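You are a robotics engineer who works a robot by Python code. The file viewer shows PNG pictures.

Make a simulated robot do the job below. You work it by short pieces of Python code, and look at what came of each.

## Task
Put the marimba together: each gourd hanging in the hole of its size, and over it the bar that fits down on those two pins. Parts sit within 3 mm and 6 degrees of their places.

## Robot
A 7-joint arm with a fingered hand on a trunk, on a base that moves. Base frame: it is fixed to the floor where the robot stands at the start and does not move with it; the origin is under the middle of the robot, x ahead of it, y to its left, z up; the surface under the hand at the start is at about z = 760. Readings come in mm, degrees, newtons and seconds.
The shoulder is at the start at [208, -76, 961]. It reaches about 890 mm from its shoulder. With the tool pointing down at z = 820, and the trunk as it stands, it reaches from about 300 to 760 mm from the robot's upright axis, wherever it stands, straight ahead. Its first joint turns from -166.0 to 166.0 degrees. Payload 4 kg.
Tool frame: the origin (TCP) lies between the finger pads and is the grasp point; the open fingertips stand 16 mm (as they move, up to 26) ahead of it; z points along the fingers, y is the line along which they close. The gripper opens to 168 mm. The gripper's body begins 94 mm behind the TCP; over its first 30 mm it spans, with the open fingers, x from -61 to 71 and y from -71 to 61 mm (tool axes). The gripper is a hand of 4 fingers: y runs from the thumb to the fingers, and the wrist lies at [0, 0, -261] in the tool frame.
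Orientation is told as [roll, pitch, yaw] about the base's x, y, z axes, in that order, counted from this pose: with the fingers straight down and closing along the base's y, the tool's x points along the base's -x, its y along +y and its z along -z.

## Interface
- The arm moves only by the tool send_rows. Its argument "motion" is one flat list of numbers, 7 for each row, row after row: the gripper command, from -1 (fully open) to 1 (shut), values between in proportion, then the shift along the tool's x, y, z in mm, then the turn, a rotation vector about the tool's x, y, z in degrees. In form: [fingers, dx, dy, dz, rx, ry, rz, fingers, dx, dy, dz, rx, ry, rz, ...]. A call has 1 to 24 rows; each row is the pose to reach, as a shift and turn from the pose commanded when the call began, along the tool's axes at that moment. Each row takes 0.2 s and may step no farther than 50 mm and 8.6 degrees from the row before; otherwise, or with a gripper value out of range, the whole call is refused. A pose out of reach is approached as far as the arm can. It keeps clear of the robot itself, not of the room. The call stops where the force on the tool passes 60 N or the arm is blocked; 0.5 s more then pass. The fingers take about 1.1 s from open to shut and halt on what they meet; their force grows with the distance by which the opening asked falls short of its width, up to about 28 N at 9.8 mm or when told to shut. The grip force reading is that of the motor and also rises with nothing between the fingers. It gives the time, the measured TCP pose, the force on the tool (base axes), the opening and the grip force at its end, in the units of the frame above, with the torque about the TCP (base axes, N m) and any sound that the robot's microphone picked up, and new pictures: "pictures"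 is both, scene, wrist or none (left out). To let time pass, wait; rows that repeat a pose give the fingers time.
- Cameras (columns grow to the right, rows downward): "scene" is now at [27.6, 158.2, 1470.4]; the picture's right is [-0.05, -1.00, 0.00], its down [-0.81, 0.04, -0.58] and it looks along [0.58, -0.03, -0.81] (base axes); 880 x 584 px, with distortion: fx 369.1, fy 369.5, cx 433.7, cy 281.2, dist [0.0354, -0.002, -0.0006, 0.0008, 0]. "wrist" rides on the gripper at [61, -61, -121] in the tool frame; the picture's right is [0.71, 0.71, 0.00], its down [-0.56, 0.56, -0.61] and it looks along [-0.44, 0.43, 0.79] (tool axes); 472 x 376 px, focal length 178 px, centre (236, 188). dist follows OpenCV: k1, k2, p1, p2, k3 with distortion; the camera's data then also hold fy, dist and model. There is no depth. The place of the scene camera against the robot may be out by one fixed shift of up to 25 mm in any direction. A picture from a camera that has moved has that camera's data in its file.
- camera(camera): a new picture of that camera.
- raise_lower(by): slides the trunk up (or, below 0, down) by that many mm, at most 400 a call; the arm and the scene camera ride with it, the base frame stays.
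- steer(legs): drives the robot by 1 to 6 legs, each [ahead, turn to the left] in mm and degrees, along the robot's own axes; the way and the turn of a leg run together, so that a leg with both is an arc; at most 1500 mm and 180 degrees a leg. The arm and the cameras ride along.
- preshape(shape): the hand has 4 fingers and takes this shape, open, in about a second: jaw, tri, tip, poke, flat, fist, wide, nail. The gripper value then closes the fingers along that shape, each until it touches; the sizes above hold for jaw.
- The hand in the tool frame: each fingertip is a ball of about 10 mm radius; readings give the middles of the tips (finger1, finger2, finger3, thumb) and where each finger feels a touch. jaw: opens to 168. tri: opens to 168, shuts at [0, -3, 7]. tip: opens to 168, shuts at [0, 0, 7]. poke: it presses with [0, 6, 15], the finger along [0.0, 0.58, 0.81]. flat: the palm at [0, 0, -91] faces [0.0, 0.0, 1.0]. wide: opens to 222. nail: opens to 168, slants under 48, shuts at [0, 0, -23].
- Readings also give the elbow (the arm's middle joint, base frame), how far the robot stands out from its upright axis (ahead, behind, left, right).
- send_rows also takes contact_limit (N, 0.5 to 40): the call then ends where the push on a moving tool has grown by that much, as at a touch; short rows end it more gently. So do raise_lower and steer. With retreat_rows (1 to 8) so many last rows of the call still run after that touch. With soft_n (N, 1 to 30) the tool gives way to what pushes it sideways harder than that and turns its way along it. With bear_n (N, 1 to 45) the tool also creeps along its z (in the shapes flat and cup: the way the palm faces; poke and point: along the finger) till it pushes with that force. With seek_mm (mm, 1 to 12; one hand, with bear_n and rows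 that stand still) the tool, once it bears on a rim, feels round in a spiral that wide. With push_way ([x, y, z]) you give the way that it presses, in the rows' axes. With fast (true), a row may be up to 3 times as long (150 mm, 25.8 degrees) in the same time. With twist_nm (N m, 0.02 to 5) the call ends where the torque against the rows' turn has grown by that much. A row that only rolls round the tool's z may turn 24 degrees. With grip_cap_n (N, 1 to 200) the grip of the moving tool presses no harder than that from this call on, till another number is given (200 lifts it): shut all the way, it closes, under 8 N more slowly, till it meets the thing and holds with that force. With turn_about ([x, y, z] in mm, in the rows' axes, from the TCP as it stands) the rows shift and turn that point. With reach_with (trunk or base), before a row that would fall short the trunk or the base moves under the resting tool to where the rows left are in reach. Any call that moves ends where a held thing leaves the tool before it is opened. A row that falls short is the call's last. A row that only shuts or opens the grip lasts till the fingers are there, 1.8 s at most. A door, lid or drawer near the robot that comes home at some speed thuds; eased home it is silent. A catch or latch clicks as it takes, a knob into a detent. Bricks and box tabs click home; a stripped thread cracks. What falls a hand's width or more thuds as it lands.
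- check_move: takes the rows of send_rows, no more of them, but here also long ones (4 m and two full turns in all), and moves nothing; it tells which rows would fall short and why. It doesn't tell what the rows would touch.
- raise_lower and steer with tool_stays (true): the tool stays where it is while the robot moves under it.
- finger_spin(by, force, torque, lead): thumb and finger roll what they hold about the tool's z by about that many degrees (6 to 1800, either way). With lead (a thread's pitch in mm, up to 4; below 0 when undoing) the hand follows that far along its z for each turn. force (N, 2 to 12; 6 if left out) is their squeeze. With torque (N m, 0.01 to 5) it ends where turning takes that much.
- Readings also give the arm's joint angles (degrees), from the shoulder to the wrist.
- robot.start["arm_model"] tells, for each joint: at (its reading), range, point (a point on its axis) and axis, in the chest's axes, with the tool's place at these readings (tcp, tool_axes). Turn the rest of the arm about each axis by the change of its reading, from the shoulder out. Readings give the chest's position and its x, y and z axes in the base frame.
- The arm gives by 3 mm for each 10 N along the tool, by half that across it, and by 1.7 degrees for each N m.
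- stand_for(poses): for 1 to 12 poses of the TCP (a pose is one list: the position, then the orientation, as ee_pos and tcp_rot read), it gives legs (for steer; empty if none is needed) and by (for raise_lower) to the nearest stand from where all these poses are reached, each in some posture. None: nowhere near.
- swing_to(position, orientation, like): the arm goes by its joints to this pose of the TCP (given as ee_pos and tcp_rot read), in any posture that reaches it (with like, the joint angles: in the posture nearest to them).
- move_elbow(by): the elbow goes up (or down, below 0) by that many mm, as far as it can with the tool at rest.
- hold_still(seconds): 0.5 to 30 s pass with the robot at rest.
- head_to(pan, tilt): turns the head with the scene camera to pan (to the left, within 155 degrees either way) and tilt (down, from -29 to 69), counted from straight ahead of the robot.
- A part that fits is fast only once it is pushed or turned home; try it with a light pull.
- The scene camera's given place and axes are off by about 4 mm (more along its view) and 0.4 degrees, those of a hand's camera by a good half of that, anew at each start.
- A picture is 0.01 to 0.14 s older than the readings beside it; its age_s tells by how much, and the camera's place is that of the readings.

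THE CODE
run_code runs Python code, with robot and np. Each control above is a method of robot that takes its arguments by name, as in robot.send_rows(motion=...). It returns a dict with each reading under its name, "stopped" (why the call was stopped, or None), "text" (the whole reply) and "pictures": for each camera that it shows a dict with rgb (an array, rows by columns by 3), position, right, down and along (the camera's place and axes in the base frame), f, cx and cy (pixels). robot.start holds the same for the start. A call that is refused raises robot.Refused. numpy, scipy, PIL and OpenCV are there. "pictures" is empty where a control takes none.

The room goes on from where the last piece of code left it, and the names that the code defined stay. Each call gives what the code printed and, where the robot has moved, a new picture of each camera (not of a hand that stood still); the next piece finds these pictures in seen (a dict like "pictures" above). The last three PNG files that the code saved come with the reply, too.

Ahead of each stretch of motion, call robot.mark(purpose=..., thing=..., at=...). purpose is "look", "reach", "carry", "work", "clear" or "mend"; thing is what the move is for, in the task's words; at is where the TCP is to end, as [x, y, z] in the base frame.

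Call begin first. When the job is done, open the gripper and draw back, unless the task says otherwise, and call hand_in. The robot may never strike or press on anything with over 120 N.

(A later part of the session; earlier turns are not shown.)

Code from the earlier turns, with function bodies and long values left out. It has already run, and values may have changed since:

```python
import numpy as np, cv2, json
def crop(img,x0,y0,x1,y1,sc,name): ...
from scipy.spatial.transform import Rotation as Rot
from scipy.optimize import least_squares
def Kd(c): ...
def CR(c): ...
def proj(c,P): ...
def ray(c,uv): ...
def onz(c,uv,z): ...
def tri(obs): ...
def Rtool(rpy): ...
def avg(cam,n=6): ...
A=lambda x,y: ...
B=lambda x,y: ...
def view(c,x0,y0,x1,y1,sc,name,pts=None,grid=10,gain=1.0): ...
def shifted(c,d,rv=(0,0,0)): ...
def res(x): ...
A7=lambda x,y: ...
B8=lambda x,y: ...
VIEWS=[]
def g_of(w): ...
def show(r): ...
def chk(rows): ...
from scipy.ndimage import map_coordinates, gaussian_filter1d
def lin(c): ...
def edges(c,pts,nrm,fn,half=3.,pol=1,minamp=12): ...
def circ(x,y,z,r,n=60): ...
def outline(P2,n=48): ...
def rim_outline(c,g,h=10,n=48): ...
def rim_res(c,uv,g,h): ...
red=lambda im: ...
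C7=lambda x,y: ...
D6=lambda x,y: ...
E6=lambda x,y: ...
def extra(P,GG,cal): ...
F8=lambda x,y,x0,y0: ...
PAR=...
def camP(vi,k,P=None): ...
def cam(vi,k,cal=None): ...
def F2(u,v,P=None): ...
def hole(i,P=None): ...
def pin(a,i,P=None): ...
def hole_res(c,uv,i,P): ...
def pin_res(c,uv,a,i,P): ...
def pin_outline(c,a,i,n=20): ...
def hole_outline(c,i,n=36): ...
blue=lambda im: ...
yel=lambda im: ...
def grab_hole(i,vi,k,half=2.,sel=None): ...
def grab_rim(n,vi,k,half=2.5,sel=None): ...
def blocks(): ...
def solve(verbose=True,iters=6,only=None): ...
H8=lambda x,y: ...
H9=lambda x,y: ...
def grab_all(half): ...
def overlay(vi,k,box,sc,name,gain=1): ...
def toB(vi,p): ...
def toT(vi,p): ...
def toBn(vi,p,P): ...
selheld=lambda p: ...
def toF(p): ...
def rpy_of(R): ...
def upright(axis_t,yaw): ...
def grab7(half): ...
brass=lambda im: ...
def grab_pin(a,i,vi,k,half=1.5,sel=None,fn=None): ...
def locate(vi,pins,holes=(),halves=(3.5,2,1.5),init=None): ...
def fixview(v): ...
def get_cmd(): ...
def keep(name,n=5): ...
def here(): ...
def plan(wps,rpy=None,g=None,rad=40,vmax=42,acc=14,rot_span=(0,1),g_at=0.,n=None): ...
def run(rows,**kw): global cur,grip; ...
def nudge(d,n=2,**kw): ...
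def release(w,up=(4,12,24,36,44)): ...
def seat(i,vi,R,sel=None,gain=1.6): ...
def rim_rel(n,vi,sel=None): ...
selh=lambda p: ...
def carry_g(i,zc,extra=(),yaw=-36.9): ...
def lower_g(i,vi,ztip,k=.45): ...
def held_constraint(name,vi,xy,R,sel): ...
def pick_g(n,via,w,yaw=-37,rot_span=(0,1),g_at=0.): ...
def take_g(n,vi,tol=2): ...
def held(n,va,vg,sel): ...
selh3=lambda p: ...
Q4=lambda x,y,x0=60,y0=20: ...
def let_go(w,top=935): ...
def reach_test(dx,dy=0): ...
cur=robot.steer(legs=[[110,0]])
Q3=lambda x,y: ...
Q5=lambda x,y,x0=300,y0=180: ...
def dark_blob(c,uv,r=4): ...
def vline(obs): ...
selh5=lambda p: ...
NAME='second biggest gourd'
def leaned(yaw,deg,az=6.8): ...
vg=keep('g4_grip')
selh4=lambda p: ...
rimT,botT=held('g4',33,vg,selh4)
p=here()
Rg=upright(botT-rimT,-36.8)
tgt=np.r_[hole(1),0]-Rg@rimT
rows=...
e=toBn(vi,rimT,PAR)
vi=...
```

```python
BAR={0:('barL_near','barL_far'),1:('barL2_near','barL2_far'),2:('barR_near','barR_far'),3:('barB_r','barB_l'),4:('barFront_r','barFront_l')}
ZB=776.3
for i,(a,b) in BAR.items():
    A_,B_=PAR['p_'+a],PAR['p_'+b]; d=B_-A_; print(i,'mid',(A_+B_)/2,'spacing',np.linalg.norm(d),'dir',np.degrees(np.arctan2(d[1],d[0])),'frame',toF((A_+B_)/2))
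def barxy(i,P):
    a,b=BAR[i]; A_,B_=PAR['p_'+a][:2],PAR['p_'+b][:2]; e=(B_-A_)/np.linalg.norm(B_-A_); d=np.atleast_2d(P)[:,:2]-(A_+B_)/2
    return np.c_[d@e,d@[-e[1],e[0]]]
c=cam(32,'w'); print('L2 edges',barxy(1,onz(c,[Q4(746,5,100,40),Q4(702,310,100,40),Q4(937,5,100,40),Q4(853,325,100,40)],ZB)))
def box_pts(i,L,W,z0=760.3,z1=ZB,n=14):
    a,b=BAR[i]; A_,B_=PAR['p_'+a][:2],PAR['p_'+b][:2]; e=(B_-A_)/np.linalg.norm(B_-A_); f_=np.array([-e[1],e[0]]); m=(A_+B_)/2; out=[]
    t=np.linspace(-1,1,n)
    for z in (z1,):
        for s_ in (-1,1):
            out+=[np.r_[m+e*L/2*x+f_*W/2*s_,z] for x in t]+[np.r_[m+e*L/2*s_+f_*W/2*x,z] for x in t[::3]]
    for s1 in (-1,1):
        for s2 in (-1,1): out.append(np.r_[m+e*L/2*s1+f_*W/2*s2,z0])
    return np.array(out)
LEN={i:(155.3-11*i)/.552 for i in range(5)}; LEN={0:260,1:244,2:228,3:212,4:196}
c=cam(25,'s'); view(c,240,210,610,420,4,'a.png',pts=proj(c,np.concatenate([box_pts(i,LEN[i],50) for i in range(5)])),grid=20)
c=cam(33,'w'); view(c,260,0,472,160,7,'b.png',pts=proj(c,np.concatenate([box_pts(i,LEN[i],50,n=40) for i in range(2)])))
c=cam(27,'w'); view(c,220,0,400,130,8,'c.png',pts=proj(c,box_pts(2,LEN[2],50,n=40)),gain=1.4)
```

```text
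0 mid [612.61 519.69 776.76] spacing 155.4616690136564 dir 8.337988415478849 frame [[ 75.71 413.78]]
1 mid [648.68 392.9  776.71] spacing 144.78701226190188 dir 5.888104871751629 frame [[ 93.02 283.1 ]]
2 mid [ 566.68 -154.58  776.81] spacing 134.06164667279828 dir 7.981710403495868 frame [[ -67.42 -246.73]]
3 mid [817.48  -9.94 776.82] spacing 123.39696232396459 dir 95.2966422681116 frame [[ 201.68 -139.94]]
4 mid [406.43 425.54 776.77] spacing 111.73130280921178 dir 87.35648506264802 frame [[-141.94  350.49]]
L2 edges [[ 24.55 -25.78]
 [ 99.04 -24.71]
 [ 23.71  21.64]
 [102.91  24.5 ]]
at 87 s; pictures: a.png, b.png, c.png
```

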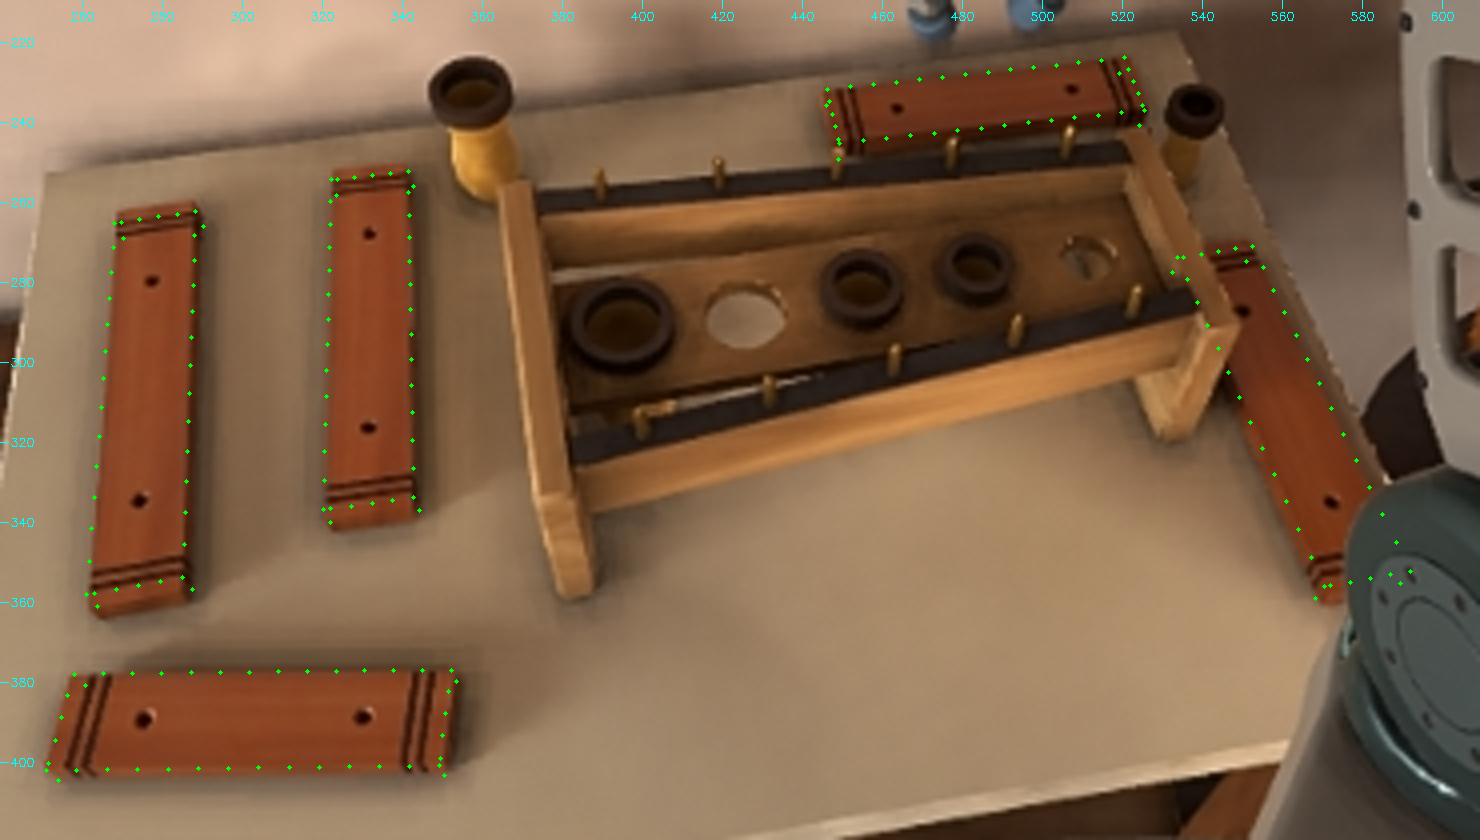

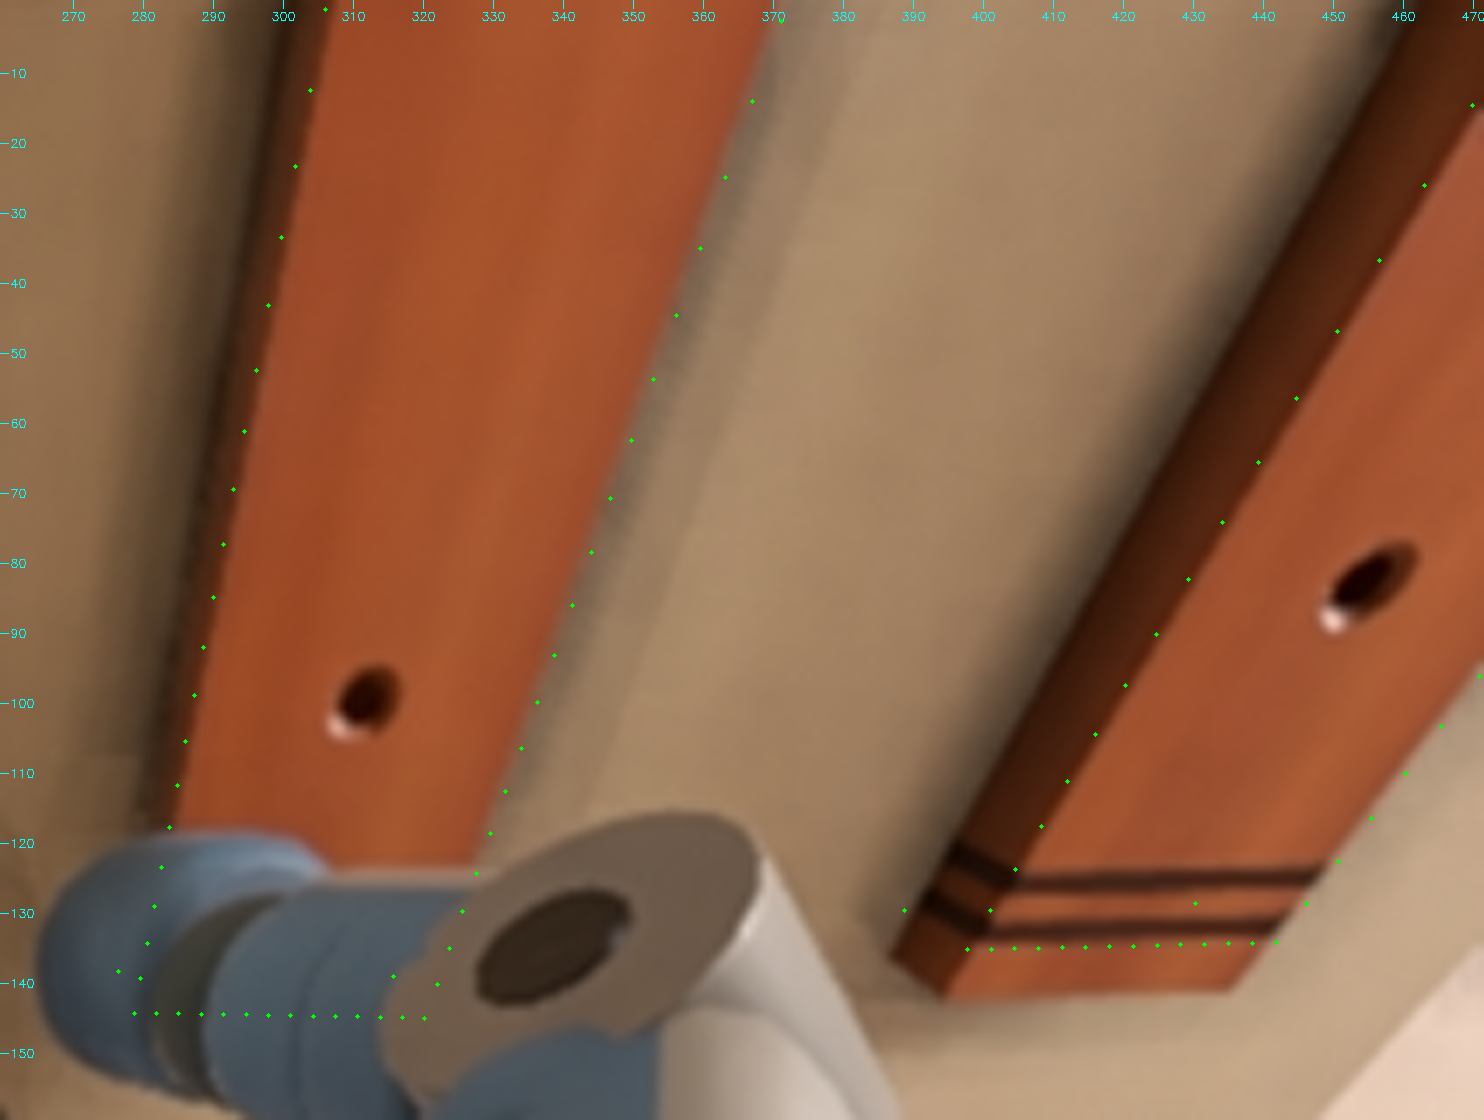

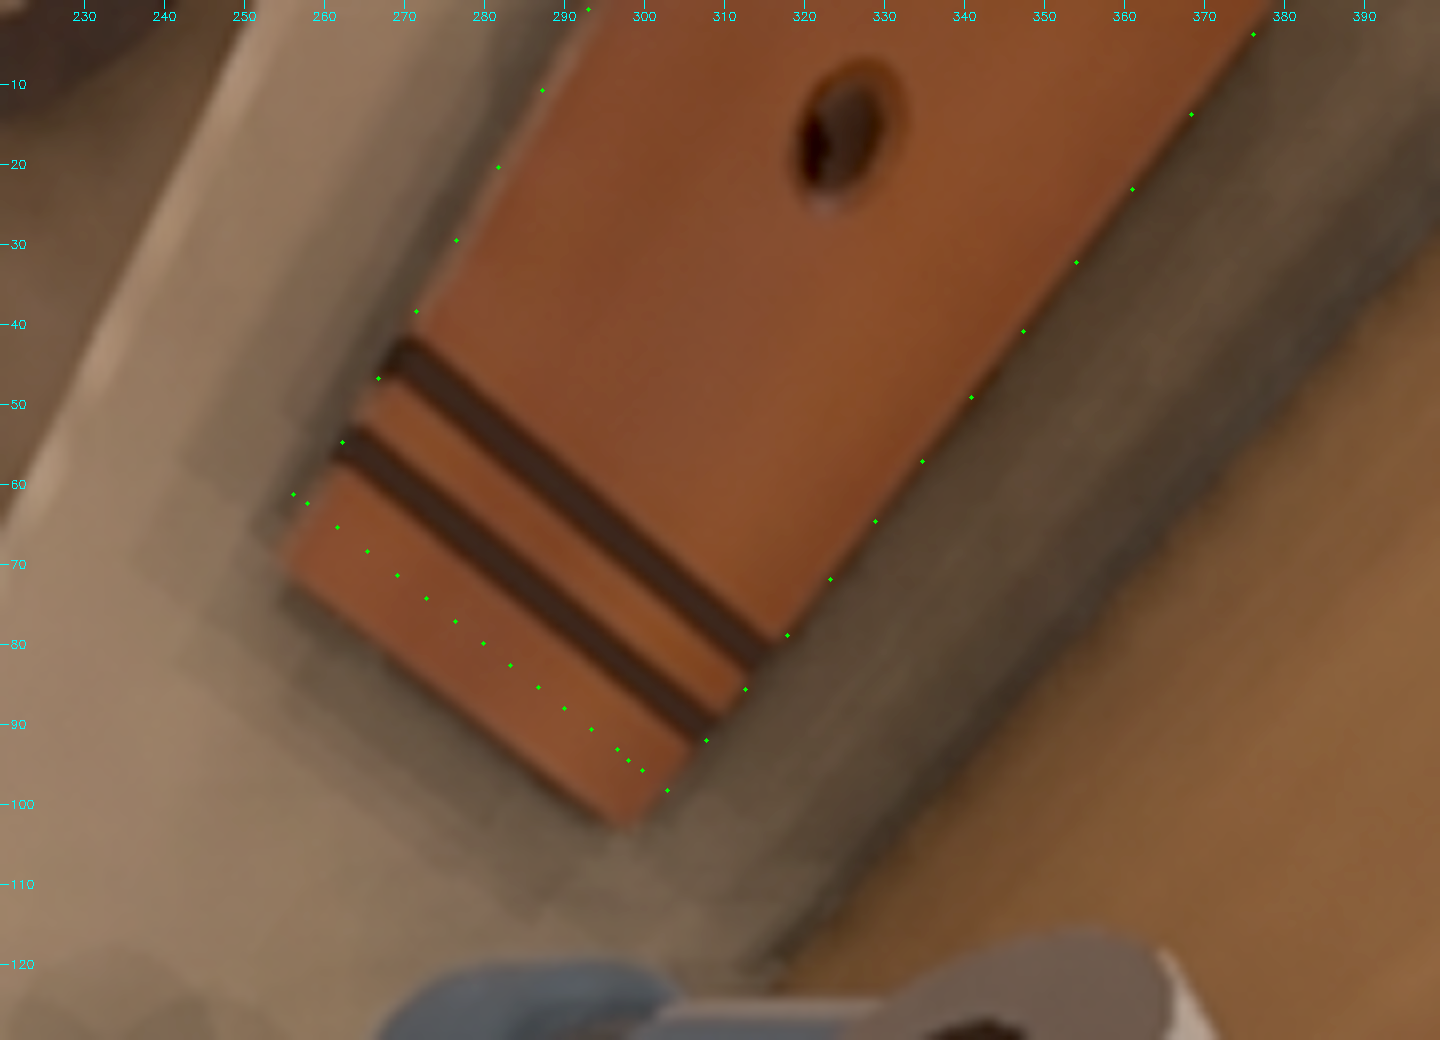

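```python
LEN={i:280.-20*i for i in range(5)}; BW=48.; BT=16.; ZB=776.5
NAMES=['longest bar','second longest bar','middle bar','second shortest bar','shortest bar']
def bar_table(i):
    a,b=BAR[i]; A_,B_=PAR['p_'+a][:2],PAR['p_'+b][:2]; d=B_-A_; return (A_+B_)/2,np.degrees(np.arctan2(d[1],d[0]))
m,ang=bar_table(0); NAME=NAMES[0]
robot.mark(purpose='reach',thing=NAME,at=[float(m[0]),float(m[1]),778.])
rows=plan([[590,330,948],[m[0],m[1]-8,890],[m[0],m[1],815]],rpy=[0,0,ang-45],g=g_of(96),rad=50,acc=11,vmax=40,g_at=0); print(len(rows)); chk(rows)
run(rows); vi=keep('b0_hi')
c=cam(vi,'w'); view(c,110,0,360,280,5,'a.png',pts=proj(c,np.r_[box_pts(0,LEN[0],BW,n=40),[PAR['p_'+n] for n in BAR[0]]]))
```

```text
14
every row is in reach
fingertips at the last pose, as now bent (base frame): [[582.0, 543.0, 808.0], [635.0, 550.0, 808.0], [642.0, 498.0, 808.0], [590.0, 489.0, 808.0]]
{'stopped': None, 'time_s': 90.5, 'ee_pos': [613.1, 521.3, 816.7], 'tcp_rot': [0.0, 0.0, -37.0], 'wrist_force': [0.4, -0.3, -0.3], 'ft_torque': [0.02, 0.02, -0.02], 'width': 95.4, 'gripper_force': 0.0}
   fingertips: [[57.3, 0.2, 7.2], [0.1, 56.7, 6.8], [-57.2, 0.1, 7.6], [-0.2, -56.7, 7.1]]
   joint angles: [-25.9, -30.7, 68.7, 43.4, 0.1, 68.0, 3.6]
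   elbow: [461.0, 286.5, 1149.8]
   joints allow a turn about the tool's z of: [170.0, -170.0]
   trunk travel left (down, up): [-574.0, 16.0]
   robot x, y, heading: [106.6, -1.4, 0.0]
view 38 b0_hi cmd [612.61 519.69 815.  ] cam-based [611.81 521.61 815.28]
at 90 s; pictures: scene, wrist, a.png
```

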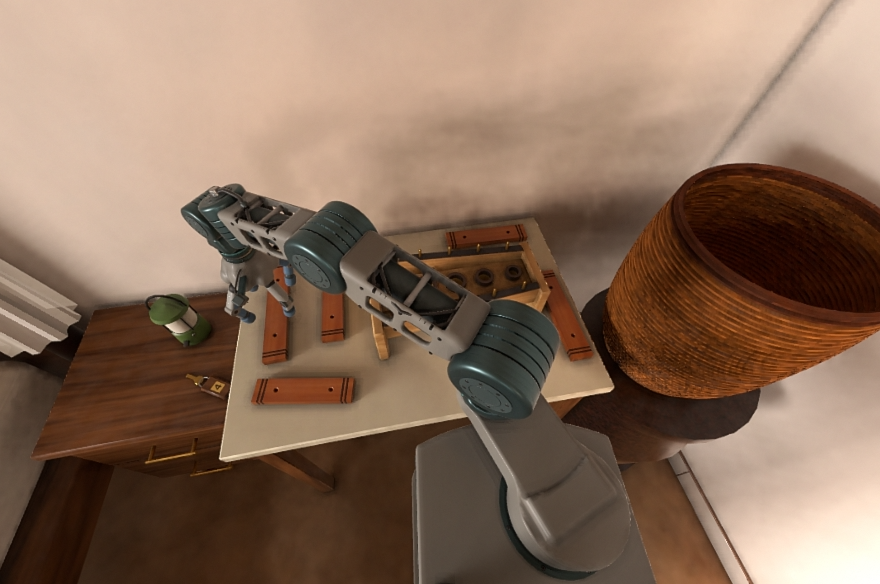

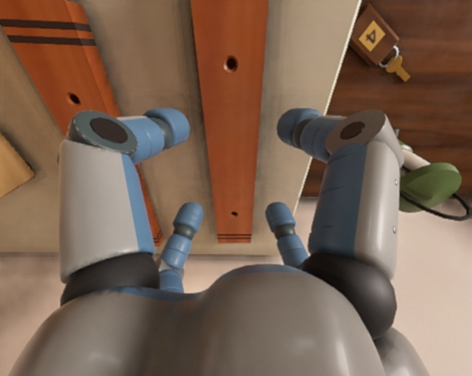

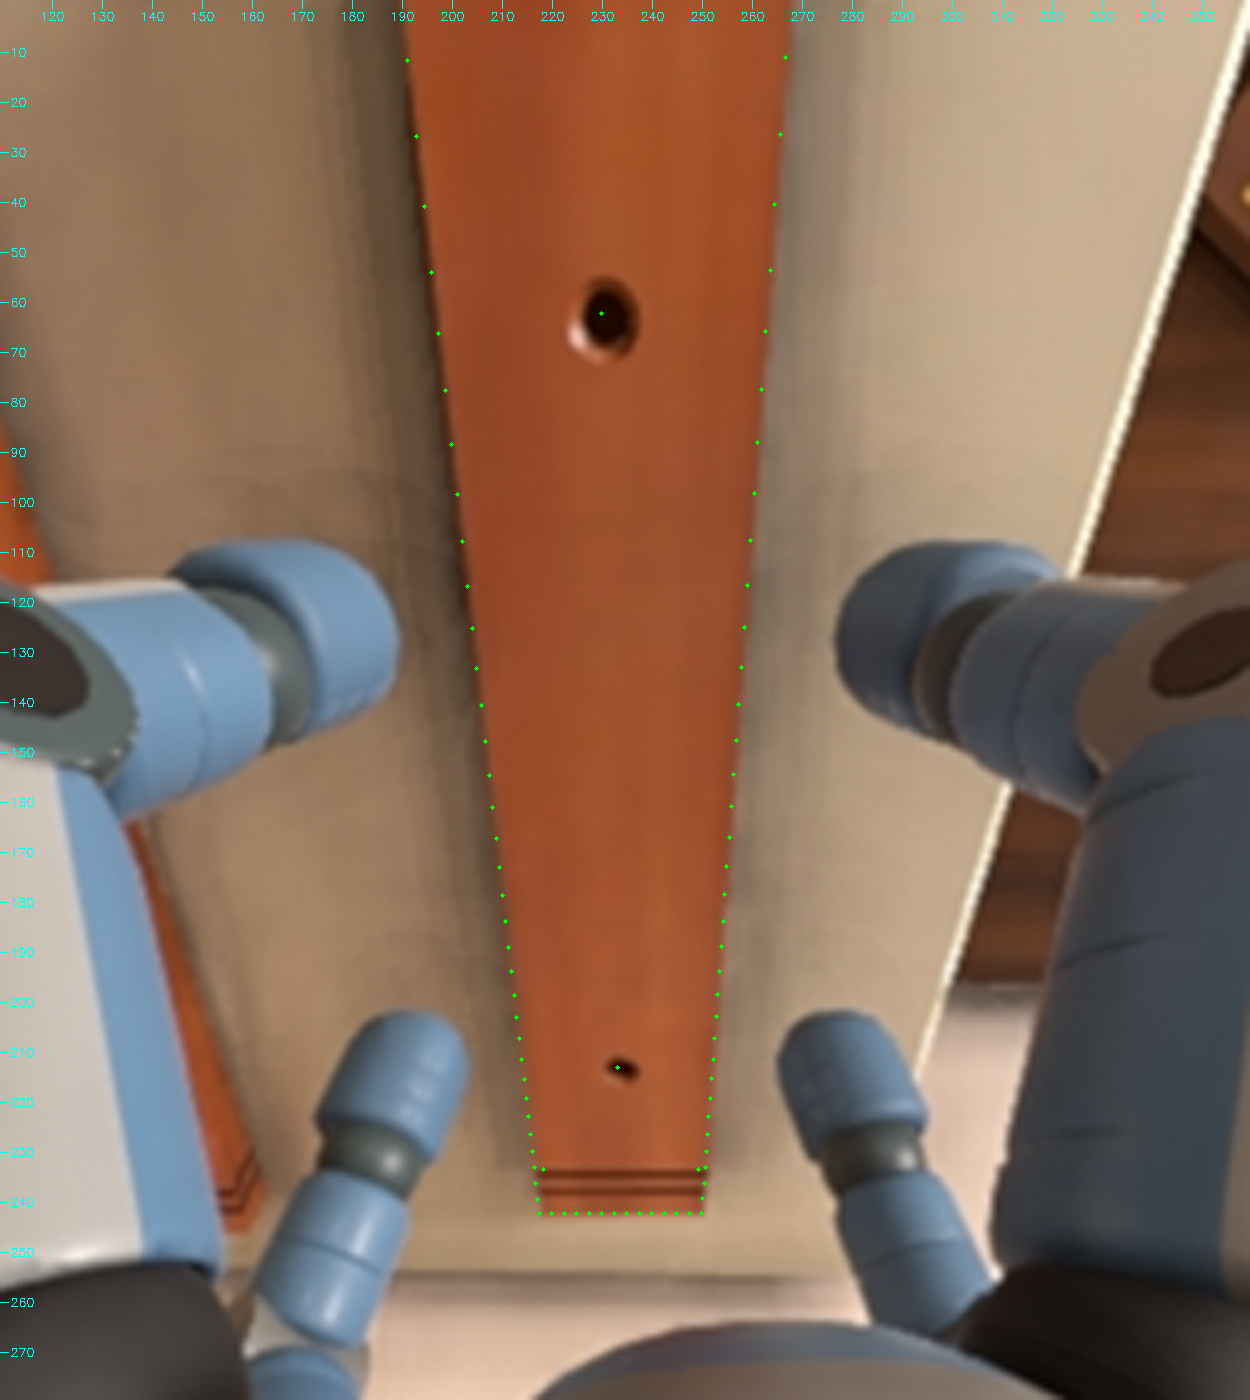

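```python
SP={i:155.4-11.05*i for i in range(5)}
def bar_R(b): return Rot.from_euler('ZYX',b[3:6],degrees=True).as_matrix()
def bar_P(b,q): return b[:3]+np.atleast_2d(q)@bar_R(b).T
def bar_back(c,b,uv):
    R=bar_R(b); v=ray(c,uv); t=((b[:3]-c['position'])@R[:,2])/(v@R[:,2]); P=c['position']+v*t[:,None]
    return (P-b[:3])@R, c['f']/t
chroma=lambda im:(im[...,0]-im[...,1])/(im[...,0]+im[...,1]+20)*400
STR=[20.,12.]
def bar_obs(c,i,b,half,hidden=None,holes=True):
    L=LEN[i]; O={}
    for s_ in(-1,1):
        us=np.linspace(-L/2+4,L/2-4,70); q=np.c_[us,np.full(70,s_*BW/2),np.zeros(70)]
        p=proj(c,bar_P(b,q)); n=proj(c,bar_P(b,q+[0,s_,0]))-p; t=proj(c,bar_P(b,q+[1,0,0]))-p; t/=np.linalg.norm(t,axis=1,keepdims=True)
        n=n-t*np.sum(n*t,1)[:,None]; n/=np.linalg.norm(n,axis=1,keepdims=True)
        ok=(p[:,1]>4)&(p[:,1]<258)&(np.abs(np.abs(us)-(L/2-16))>8)
        if hidden is not None: ok&=~hidden(p)
        O[s_]=edges(c,p[ok],n[ok],chroma,half,pol=-1,minamp=8)
    O['st']=[]
    for sgn in(-1,1):
        q=np.c_[np.full(9,sgn*(L/2-np.mean(STR))),np.linspace(-17,17,9),np.zeros(9)]; p=proj(c,bar_P(b,q))
        if not(p[:,1].min()>22 and p[:,1].max()<259): continue
        im=lin(c)[...,0]; E=[]
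        for qq in q:
            du=np.linspace(-11,11,45); pp_=proj(c,bar_P(b,qq+np.c_[du,0*du,0*du])); pr=map_coordinates(im,[pp_[:,1],pp_[:,0]],order=1)
            w=np.clip(np.percentile(pr,85)*.88-pr,0,None)
            if w.sum()>0: E.append((pp_*w[:,None]).sum(0)/w.sum())
        if E: O['st'].append((sgn,np.array(E)))
    O['h']=[]
    if holes:
        for sgn in(-1,1):
            p=proj(c,bar_P(b,[sgn*SP[i]/2,0,-1]))[0]; sc=c['f']/((bar_P(b,[sgn*SP[i]/2,0,0])[0]-c['position'])@c['along'])
            if holes==True or holes==sgn*2: O['h'].append((sgn,hole_blob(c,p,int(np.ceil(sc*6+1.5)))))
    return O
def hole_blob(c,uv,r):
    im=lin(c)[...,0]; u=np.array(uv,float)
    for it in range(4):
        x0,y0=np.round(u).astype(int); ys,xs=np.mgrid[y0-r-2:y0+r+3,x0-r-2:x0+r+3]; pa=im[ys,xs]; dd=np.hypot(xs-u[0],ys-u[1])
        bg=np.median(pa[(dd>r)&(dd<r+2)]); lo=np.percentile(pa[dd<=r],3); w=np.clip((bg*.62+lo*.38-pa)/(.25*(bg-lo)),0,1)*(dd<=r); u=np.array([(w*xs).sum(),(w*ys).sum()])/w.sum()
    return u
def fit_bar(vi,i,b0,sig=(30,30,1,10,.3,.3),hidden=None,holes=True,halves=(4,2,1.5),show_=None):
    c=cam(vi,'w'); b=np.array(b0,float); b0=b.copy()
    for h in halves:
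        O=bar_obs(c,i,b,h,hidden,holes)
        def res(x,det=False):
            r={}
            for s_ in(-1,1): q,sc=bar_back(c,x,O[s_]); r[s_]=(q[:,1]-s_*BW/2)*sc/1.0
            for sgn,E in O['st']: r['st',sgn]=(E[:,1]-proj(c,bar_P(x,np.c_[np.full(len(E),sgn*(LEN[i]/2-np.mean(STR))),bar_back(c,x,E)[0][:,1],np.zeros(len(E))]))[:,1])/.9
            for sgn,u in O['h']: r['h',sgn]=(proj(c,bar_P(x,[sgn*SP[i]/2,0,-1]))[0]-u)/(.3 if sgn<0 else .6)
            if det: return r
            return np.r_[np.concatenate(list(r.values())),(x-b0)/sig]
        b=least_squares(res,b,loss='soft_l1').x
    print('bar',i,b,{k:(np.round(r,1).tolist() if len(r)==2 else (len(r),round(r.mean(),2),round(r.std(),2))) for k,r in res(b,True).items()})
    if show_:
        pts=[O[-1],O[1]]+[E for _,E in O['st']]+[proj(c,bar_P(b,circ(sg*SP[i]/2,0,0,5,14))) for sg in(-1,1)]
        view(c,110,0,360,280,5,show_,pts=np.concatenate(pts))
    return b
b=fit_bar(38,0,[*m,ZB,ang,0,0],show_='b.png')
d=b[:3]-toBn(38,[0,0,0],PAR); print(d,VIEWS[38]['rpy'])
```

```text
bar 0 [612.96 519.93 778.56   8.51   0.78  -0.02] {-1: (58, np.float64(-0.12), np.float64(0.23)), 1: (58, np.float64(0.02), np.float64(0.13)), ('st', 1): (9, np.float64(-0.19), np.float64(0.2)), ('h', -1): [-6.3, -0.0], ('h', 1): [-1.4, -0.6]}
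[  1.15  -1.68 -36.72] [ -0.08  -0.06 -36.91]
at 90 s; pictures: b.png
```

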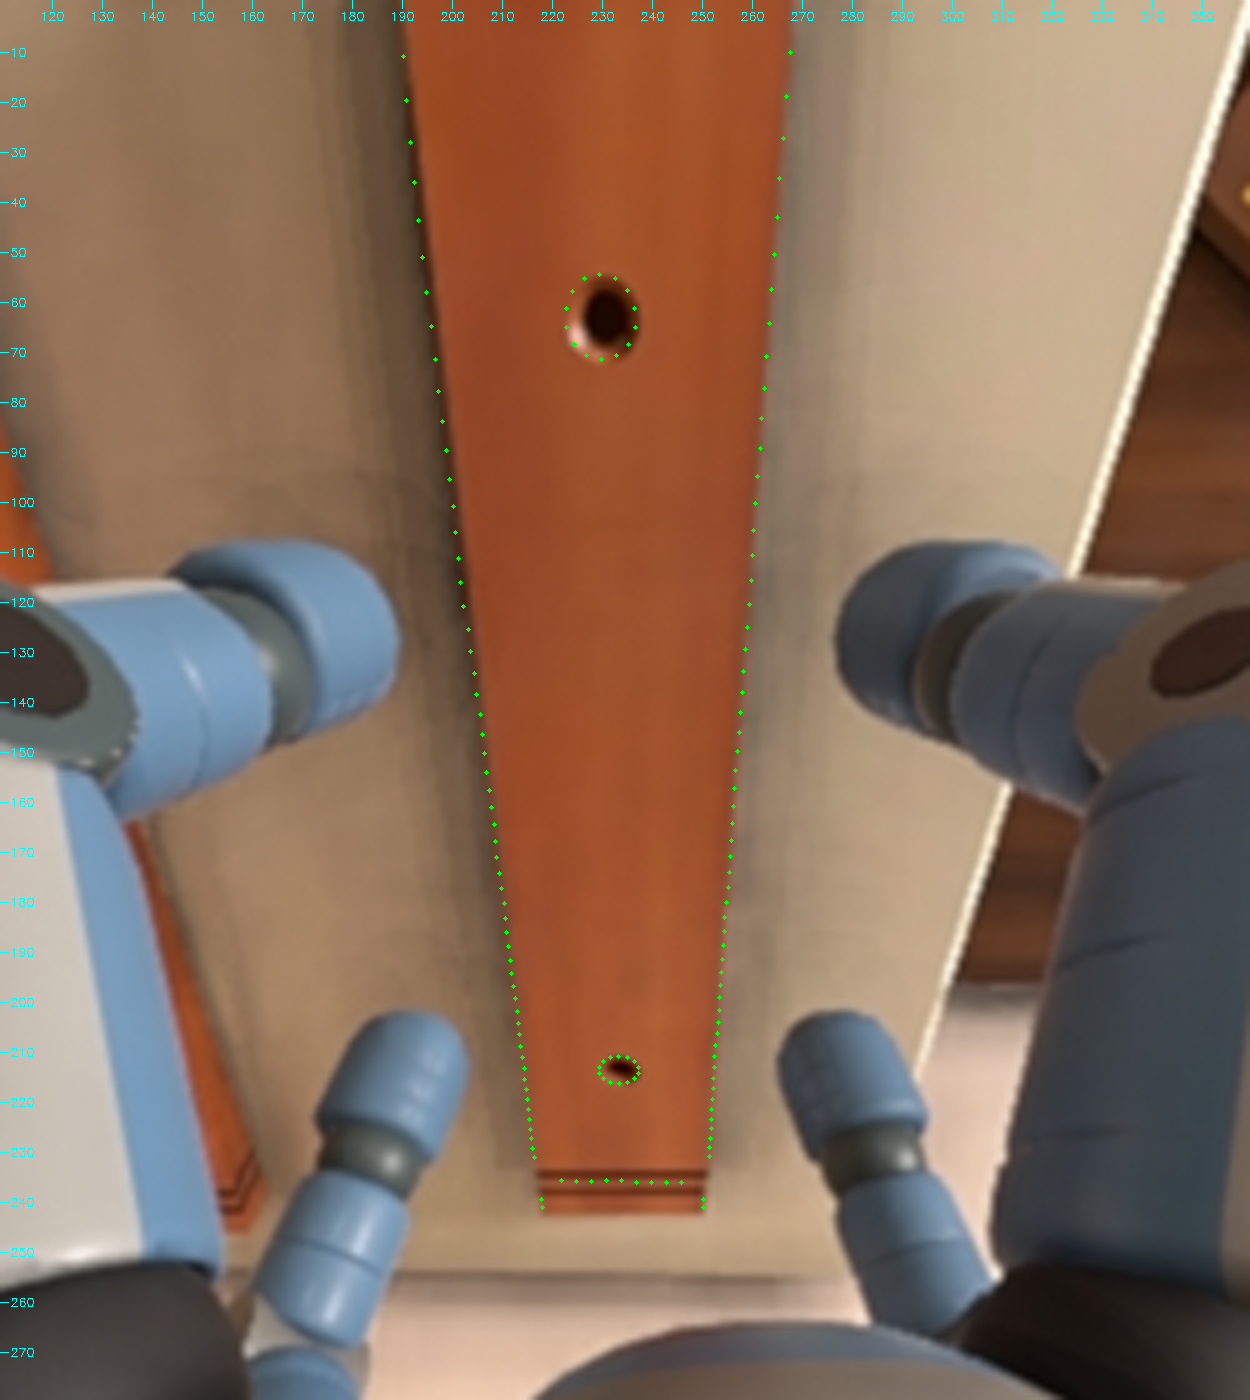

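```python
chroma=lambda im:(im[...,0]-im[...,1])*2
def hole_blob(c,uv,r):
    im=lin(c)[...,0]; u=np.array(uv,float)
    for it in range(4):
        x0,y0=np.round(u).astype(int); ys,xs=np.mgrid[y0-r-2:y0+r+3,x0-r-2:x0+r+3]; pa=im[ys,xs]; dd=np.hypot(xs-u[0],ys-u[1])
        bg=np.median(pa[(dd>r)&(dd<r+2)]); lo=pa[dd<=r].min(); w=np.clip((bg*.42+lo*.58-pa)/(.25*(bg-lo)),0,1)*(dd<=r); u=np.array([(w*xs).sum(),(w*ys).sum()])/w.sum()
    return u
for BW in (48.,48.5,49.):
    b=fit_bar(38,0,[*m,ZB,ang,0,0],sig=(30,30,10,10,3,.3))
c=cam(38,'w'); b0=np.r_[b[:2],ZB,b[3],0,0]
O=bar_obs(c,0,b0,2); print([np.mean(bar_back(c,b0,O[s_])[0][:,1]) for s_ in(-1,1)],[bar_back(c,b0,E)[0][:,0].mean() for _,E in O['st']],[bar_back(c,b0,[u])[0] for _,u in O['h']])
```

```text
bar 0 [613.06 520.24 777.23   8.4    0.3   -0.  ] {-1: (58, np.float64(-0.03), np.float64(0.09)), 1: (58, np.float64(-0.06), np.float64(0.11)), ('st', 1): (9, np.float64(-0.07), np.float64(0.2)), ('h', -1): [-2.6, 0.1], ('h', 1): [-1.0, -0.9]}
bar 0 [613.17 520.23 775.95   8.42  -0.19  -0.  ] {-1: (58, np.float64(0.02), np.float64(0.14)), 1: (58, np.float64(-0.11), np.float64(0.11)), ('st', 1): (9, np.float64(0.02), np.float64(0.19)), ('h', -1): [-2.6, 0.2], ('h', 1): [-1.0, -1.4]}
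bar 0 [613.28 520.21 774.7    8.43  -0.67   0.  ] {-1: (59, np.float64(0.07), np.float64(0.2)), 1: (58, np.float64(-0.16), np.float64(0.16)), ('st', 1): (9, np.float64(0.13), np.float64(0.19)), ('h', -1): [-2.6, 0.3], ('h', 1): [-1.0, -1.9]}
[np.float64(-24.083929199194294), np.float64(24.092950252343265)] [np.float64(123.75568273127452)] [array([[-77.93,   0.67,   0.  ]]), array([[77.77,  0.82,  0.  ]])]
at 90 s; pictures: none, as the robot has not moved
```

```python
BW=48.2; STR=[20.2,12.2]
def down_to_bar(i,vi,b,shift=(0,0),k=.6):
    d=b[:2]+shift-toBn(vi,[0,0,0],PAR)[:2]; dc=b[:2]+shift-here()[:2]; d=k*d+(1-k)*dc; p=here()+np.r_[d,0]; p[2]=ZB+2.2
    rows=plan([[p[0],p[1],p[2]+22],p],rpy=[0,0,b[3]-45],rad=10,rot_span=(0,.5),acc=5,vmax=9); run(rows,contact_limit=3)
b=fit_bar(38,0,[*m,ZB,ang,0,0]); down_to_bar(0,38,b)
if not cur['stopped']:
    run([[1,0,0,0,0,0,0]],grip_cap_n=15)
vi=keep('b0_grip'); b=fit_bar(vi,0,b,sig=(30,30,3,10,1,.3),hidden=lambda p:(p[:,1]>116)&(p[:,1]<222),show_='a.png')
```

```text
bar 0 [613.11 520.23 776.67   8.41   0.02  -0.  ] {-1: (58, np.float64(-0.01), np.float64(0.11)), 1: (58, np.float64(-0.07), np.float64(0.11)), ('st', 1): (9, np.float64(-0.02), np.float64(0.2)), ('h', -1): [-2.6, 0.1], ('h', 1): [-1.0, -1.0]}
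{'stopped': None, 'time_s': 92.3, 'ee_pos': [612.8, 519.6, 779.2], 'tcp_rot': [0.0, -0.1, -37.0], 'wrist_force': [-0.1, 0.3, 0.0], 'ft_torque': [0.01, 0.01, -0.01], 'width': 95.4, 'gripper_force': 0.1}
   fingertips: [[57.3, 0.2, 7.2], [0.1, 56.7, 6.8], [-57.2, 0.1, 7.6], [-0.2, -56.7, 7.1]]
   joint angles: [-24.8, -31.9, 74.1, 40.9, 0.1, 65.1, 3.7]
   elbow: [463.2, 287.4, 1126.8]
   joints allow a turn about the tool's z of: [170.0, -170.0]
   trunk travel left (down, up): [-574.0, 16.0]
   robot x, y, heading: [106.6, -1.4, 0.0]
{'stopped': None, 'time_s': 93.8, 'ee_pos': [612.8, 519.4, 779.0], 'tcp_rot': [0.0, -0.1, -37.0], 'wrist_force': [-0.1, -0.2, 0.5], 'ft_torque': [0.02, 0.04, 0.02], 'width': 69.2, 'gripper_force': 15.1}
   mean force: [-0.02, 0.0, -0.08]
   fingertips: [[44.0, 0.4, 6.9], [-0.2, 44.1, 5.3], [-42.7, -0.3, 6.2], [-0.8, -43.2, 6.2]]
   touch: [[39.1, -4.7, 6.9], [-4.3, 39.9, 6.4], [-37.8, 4.6, 6.0], [3.8, -38.6, 5.5]]
   joint angles: [-24.8, -31.9, 74.1, 41.0, 0.1, 65.1, 3.7]
   elbow: [463.2, 287.4, 1126.8]
   joints allow a turn about the tool's z of: [170.0, -170.0]
   trunk travel left (down, up): [-574.0, 16.0]
   robot x, y, heading: [106.6, -1.4, 0.0]
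view 39 b0_grip cmd [613.6  519.08 778.7 ] cam-based [612.39 518.18 776.94]
bar 0 [612.62 518.53 776.07   8.26   0.1   -0.04] {-1: (29, np.float64(0.02), np.float64(0.19)), 1: (29, np.float64(-0.2), np.float64(0.14)), ('h', -1): [-2.1, 0.1], ('h', 1): [-1.0, -1.5]}
at 94 s; pictures: scene, wrist, a.png
```

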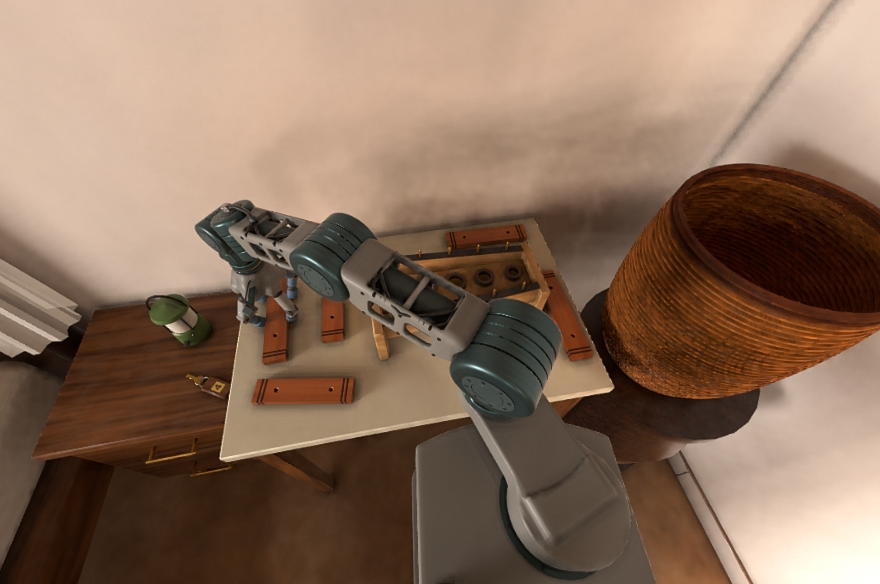

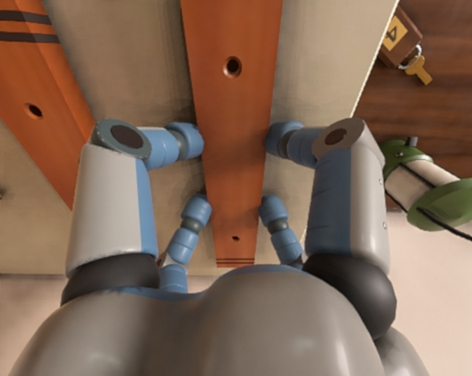

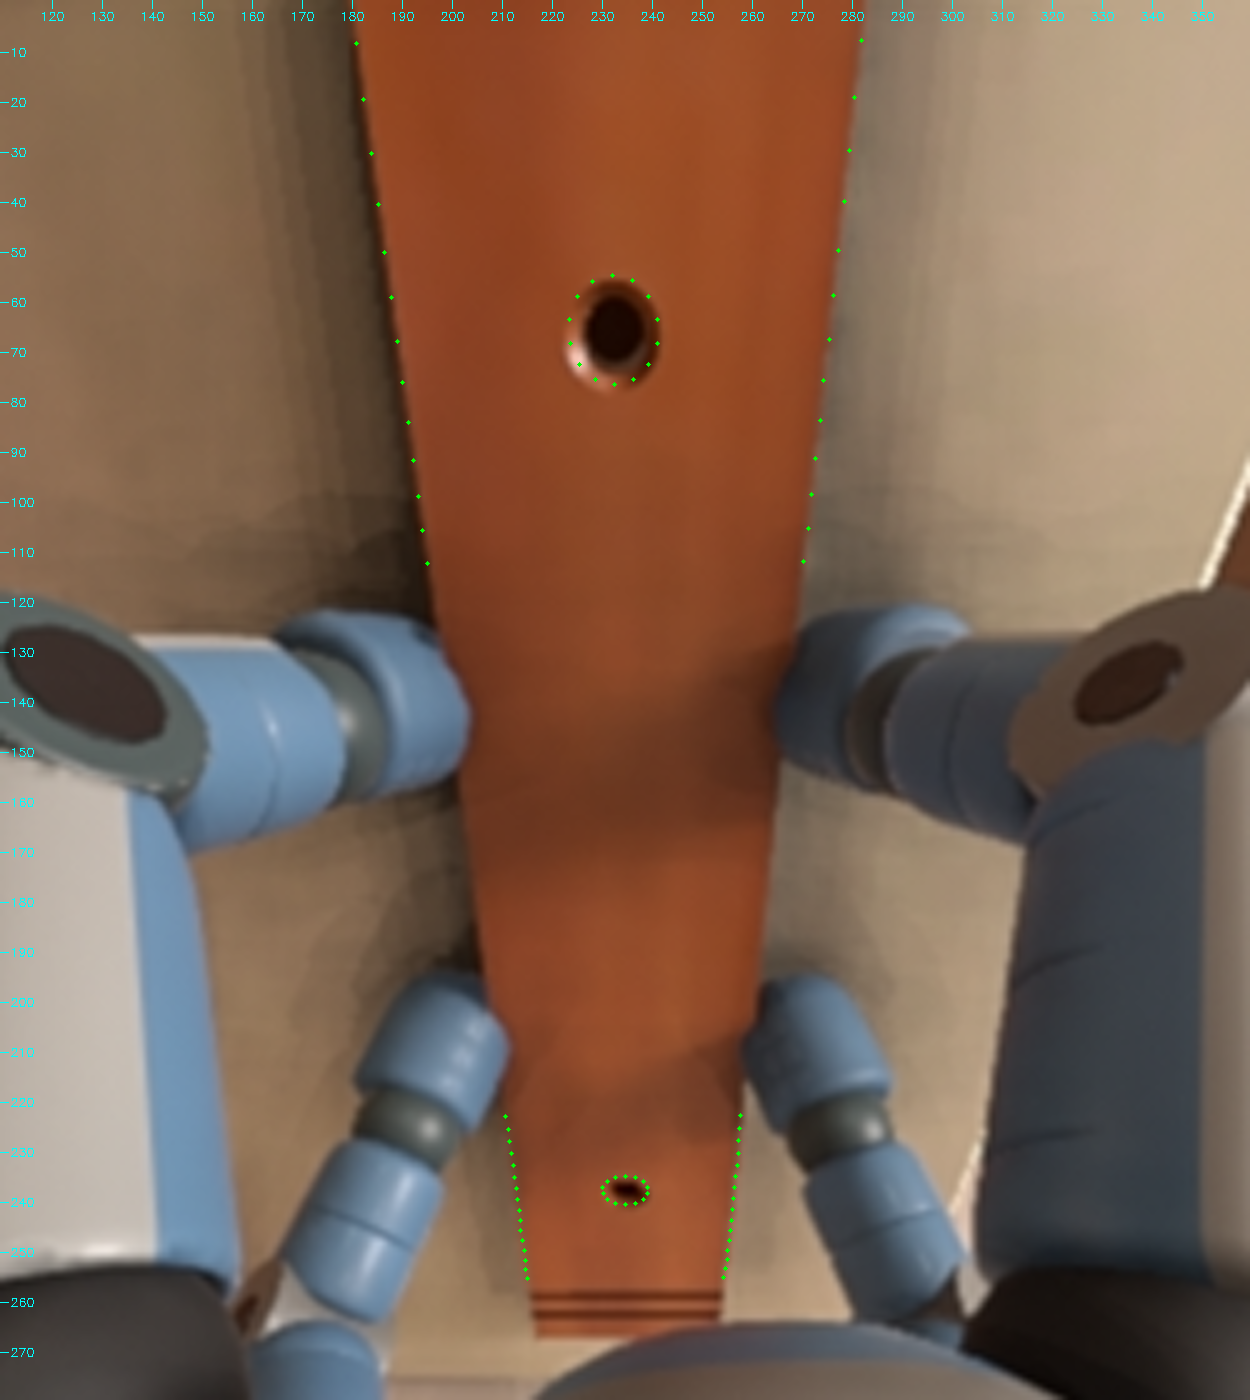

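```python
def ring_centre(c,b,u,R=5.3):
    # rectified patch round the hole; the chamfer's outer ring is found by its radial gradient
    g=np.arange(-9,9.01,.2); U,V=np.meshgrid(g,g,indexing='ij'); p=proj(c,bar_P(b,np.c_[u+U.ravel(),V.ravel(),0*U.ravel()]))
    im=lin(c); pa=np.stack([map_coordinates(im[...,k],[p[:,1],p[:,0]],order=1).reshape(U.shape) for k in range(3)],-1)
    rr=np.hypot(U,V); bg=np.median(pa[(rr>7.5)&(rr<9)],0); D=np.clip(np.abs(pa-bg).sum(-1)/bg.sum(),0,.14)
    best=None; a=np.linspace(0,2*np.pi,48,endpoint=False)
    for du in np.arange(-2.5,2.51,.1):
        for dv in np.arange(-2,2.01,.1):
            f_=lambda r:map_coordinates(D,[(du+r*np.cos(a)+9)/.2,(dv+r*np.sin(a)+9)/.2],order=1).mean()
            sc=f_(R-.6)-f_(R+.9)
            if best is None or sc>best[0]: best=(sc,du,dv)
    return best
def bar_obs(c,i,b,half,hidden=None,holes=True):
    L=LEN[i]; O={}
    for s_ in(-1,1):
        us=np.linspace(-L/2+4,L/2-4,70); q=np.c_[us,np.full(70,s_*BW/2),np.zeros(70)]
        p=proj(c,bar_P(b,q)); n=proj(c,bar_P(b,q+[0,s_,0]))-p; t=proj(c,bar_P(b,q+[1,0,0]))-p; t/=np.linalg.norm(t,axis=1,keepdims=True)
        n=n-t*np.sum(n*t,1)[:,None]; n/=np.linalg.norm(n,axis=1,keepdims=True)
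        ok=(p[:,1]>4)&(p[:,1]<258)&(np.abs(np.abs(us)-(L/2-16))>8)
        if hidden is not None: ok&=~hidden(p)
        O[s_]=edges(c,p[ok],n[ok],chroma,half,pol=-1,minamp=8)
    O['st']=[]
    for sgn in(-1,1):
        q=np.c_[np.full(7,sgn*(L/2-np.mean(STR))),np.linspace(-17,12,7),np.zeros(7)]; p=proj(c,bar_P(b,q))
        if not(p[:,1].min()>26 and p[:,1].max()<262): continue
        im=lin(c)[...,0]; E=[]
        for qq in q:
            du=np.linspace(-10,10,41); pp_=proj(c,bar_P(b,qq+np.c_[du,0*du,0*du])); pr=map_coordinates(im,[pp_[:,1],pp_[:,0]],order=1)
            w=np.clip(np.percentile(pr,85)*.88-pr,0,None)
            if w.sum()>0: E.append((pp_*w[:,None]).sum(0)/w.sum())
        if E: O['st'].append((sgn,np.array(E)))
    O['h']=[]
    if holes:
        sc,du,dv=ring_centre(c,b,-SP[i]/2); O['h'].append((-1,proj(c,bar_P(b,[-SP[i]/2+du,dv,0]))[0]))
    return O
def fit_bar(vi,i,b0,sig=(30,30,1,10,.3,.3),hidden=None,holes=True,halves=(4,2,1.5),show_=None):
    c=cam(vi,'w'); b=np.array(b0,float); b0=b.copy()
    for h in halves:
        O=bar_obs(c,i,b,h,hidden,holes)
        def res(x,det=False):
            r={}
            for s_ in(-1,1): q,sc=bar_back(c,x,O[s_]); r[s_]=(q[:,1]-s_*BW/2)*sc/1.0
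            for sgn,E in O['st']: r['st',sgn]=(E[:,1]-proj(c,bar_P(x,np.c_[np.full(len(E),sgn*(LEN[i]/2-np.mean(STR))),bar_back(c,x,E)[0][:,1],np.zeros(len(E))]))[:,1])/.7
            for sgn,u in O['h']: r['h',sgn]=(proj(c,bar_P(x,[sgn*SP[i]/2,0,0]))[0]-u)/.4
            if det: return r
            return np.r_[np.concatenate(list(r.values())),(x-b0)/sig]
        b=least_squares(res,b,loss='soft_l1').x
    print('bar',i,b,{k:(np.round(r,1).tolist() if len(r)==2 else (len(r),float(round(r.mean(),2)),float(round(r.std(),2)))) for k,r in res(b,True).items()})
    if show_:
        pts=[O[-1],O[1]]+[E for _,E in O['st']]+[proj(c,bar_P(b,circ(sg*SP[i]/2,0,0,5.3,14))) for sg in(-1,1)]
        view(c,110,0,360,280,5,show_,pts=np.concatenate(pts))
    return b
fing=lambda p:(p[:,1]>116)&(p[:,1]<222)
def hand_true(vi):
    dn=PAR.get(f'v{vi}w',np.zeros(6)); return toBn(vi,[0,0,0],PAR),Rot.from_rotvec(dn[3:],degrees=True).as_matrix()@Rtool(VIEWS[vi]['rpy'])
def in_hand(vi,b):
    p,R=hand_true(vi); return R.T@(b[:3]-p),R.T@bar_R(b)
def bar_from_hand(vi,H):
    p,R=hand_true(vi); return np.r_[p+R@H[0],Rot.from_matrix(R@H[1]).as_euler('ZYX',degrees=True)]
def hand_for(i,H,zbot):
    Rb=Rot.from_euler('z',PAR['fr'][2],degrees=True).as_matrix(); R=Rb@H[1].T; return np.r_[hole(i),zbot+BT]-R@H[0],R
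b=fit_bar(39,0,b,sig=(30,30,3,10,.5,.2),hidden=fing,show_='a.png'); H=in_hand(39,b); print(H)
pt,Rt=hand_for(0,H,917); print(pt,rpy_of(Rt)); p=here()
robot.mark(purpose='carry',thing=NAME,at=[float(pt[0]),float(pt[1]),905.])
rows=plan([[p[0],p[1],830],[p[0]-8,p[1]-70,952],[pt[0],pt[1],955],pt],rpy=rpy_of(Rt),rad=[35,55,20],rot_span=(.2,.8),acc=8,vmax=34); print(len(rows)); chk(rows)
```

```text
bar 0 [613.87 518.61 775.98   8.29   0.08  -0.04] {-1: (29, 0.11, 0.13), 1: (29, -0.07, 0.17), ('st', 1): (7, 0.13, 0.27), ('h', -1): [0.4, 0.1]}
(array([-0.92,  1.24,  0.96]), array([[-0.7 ,  0.71, -0.  ],
       [ 0.71,  0.7 ,  0.  ],
       [ 0.  , -0.  , -1.  ]]))
[577.02 229.6  933.96] [  0.06  -0.09 -36.91]
16
every row is in reach
fingertips at the last pose, as now bent (base frame): [[542.0, 256.0, 927.0], [603.0, 265.0, 928.0], [611.0, 204.0, 928.0], [551.0, 195.0, 928.0]]
at 94 s; pictures: scene, wrist, a.png
```

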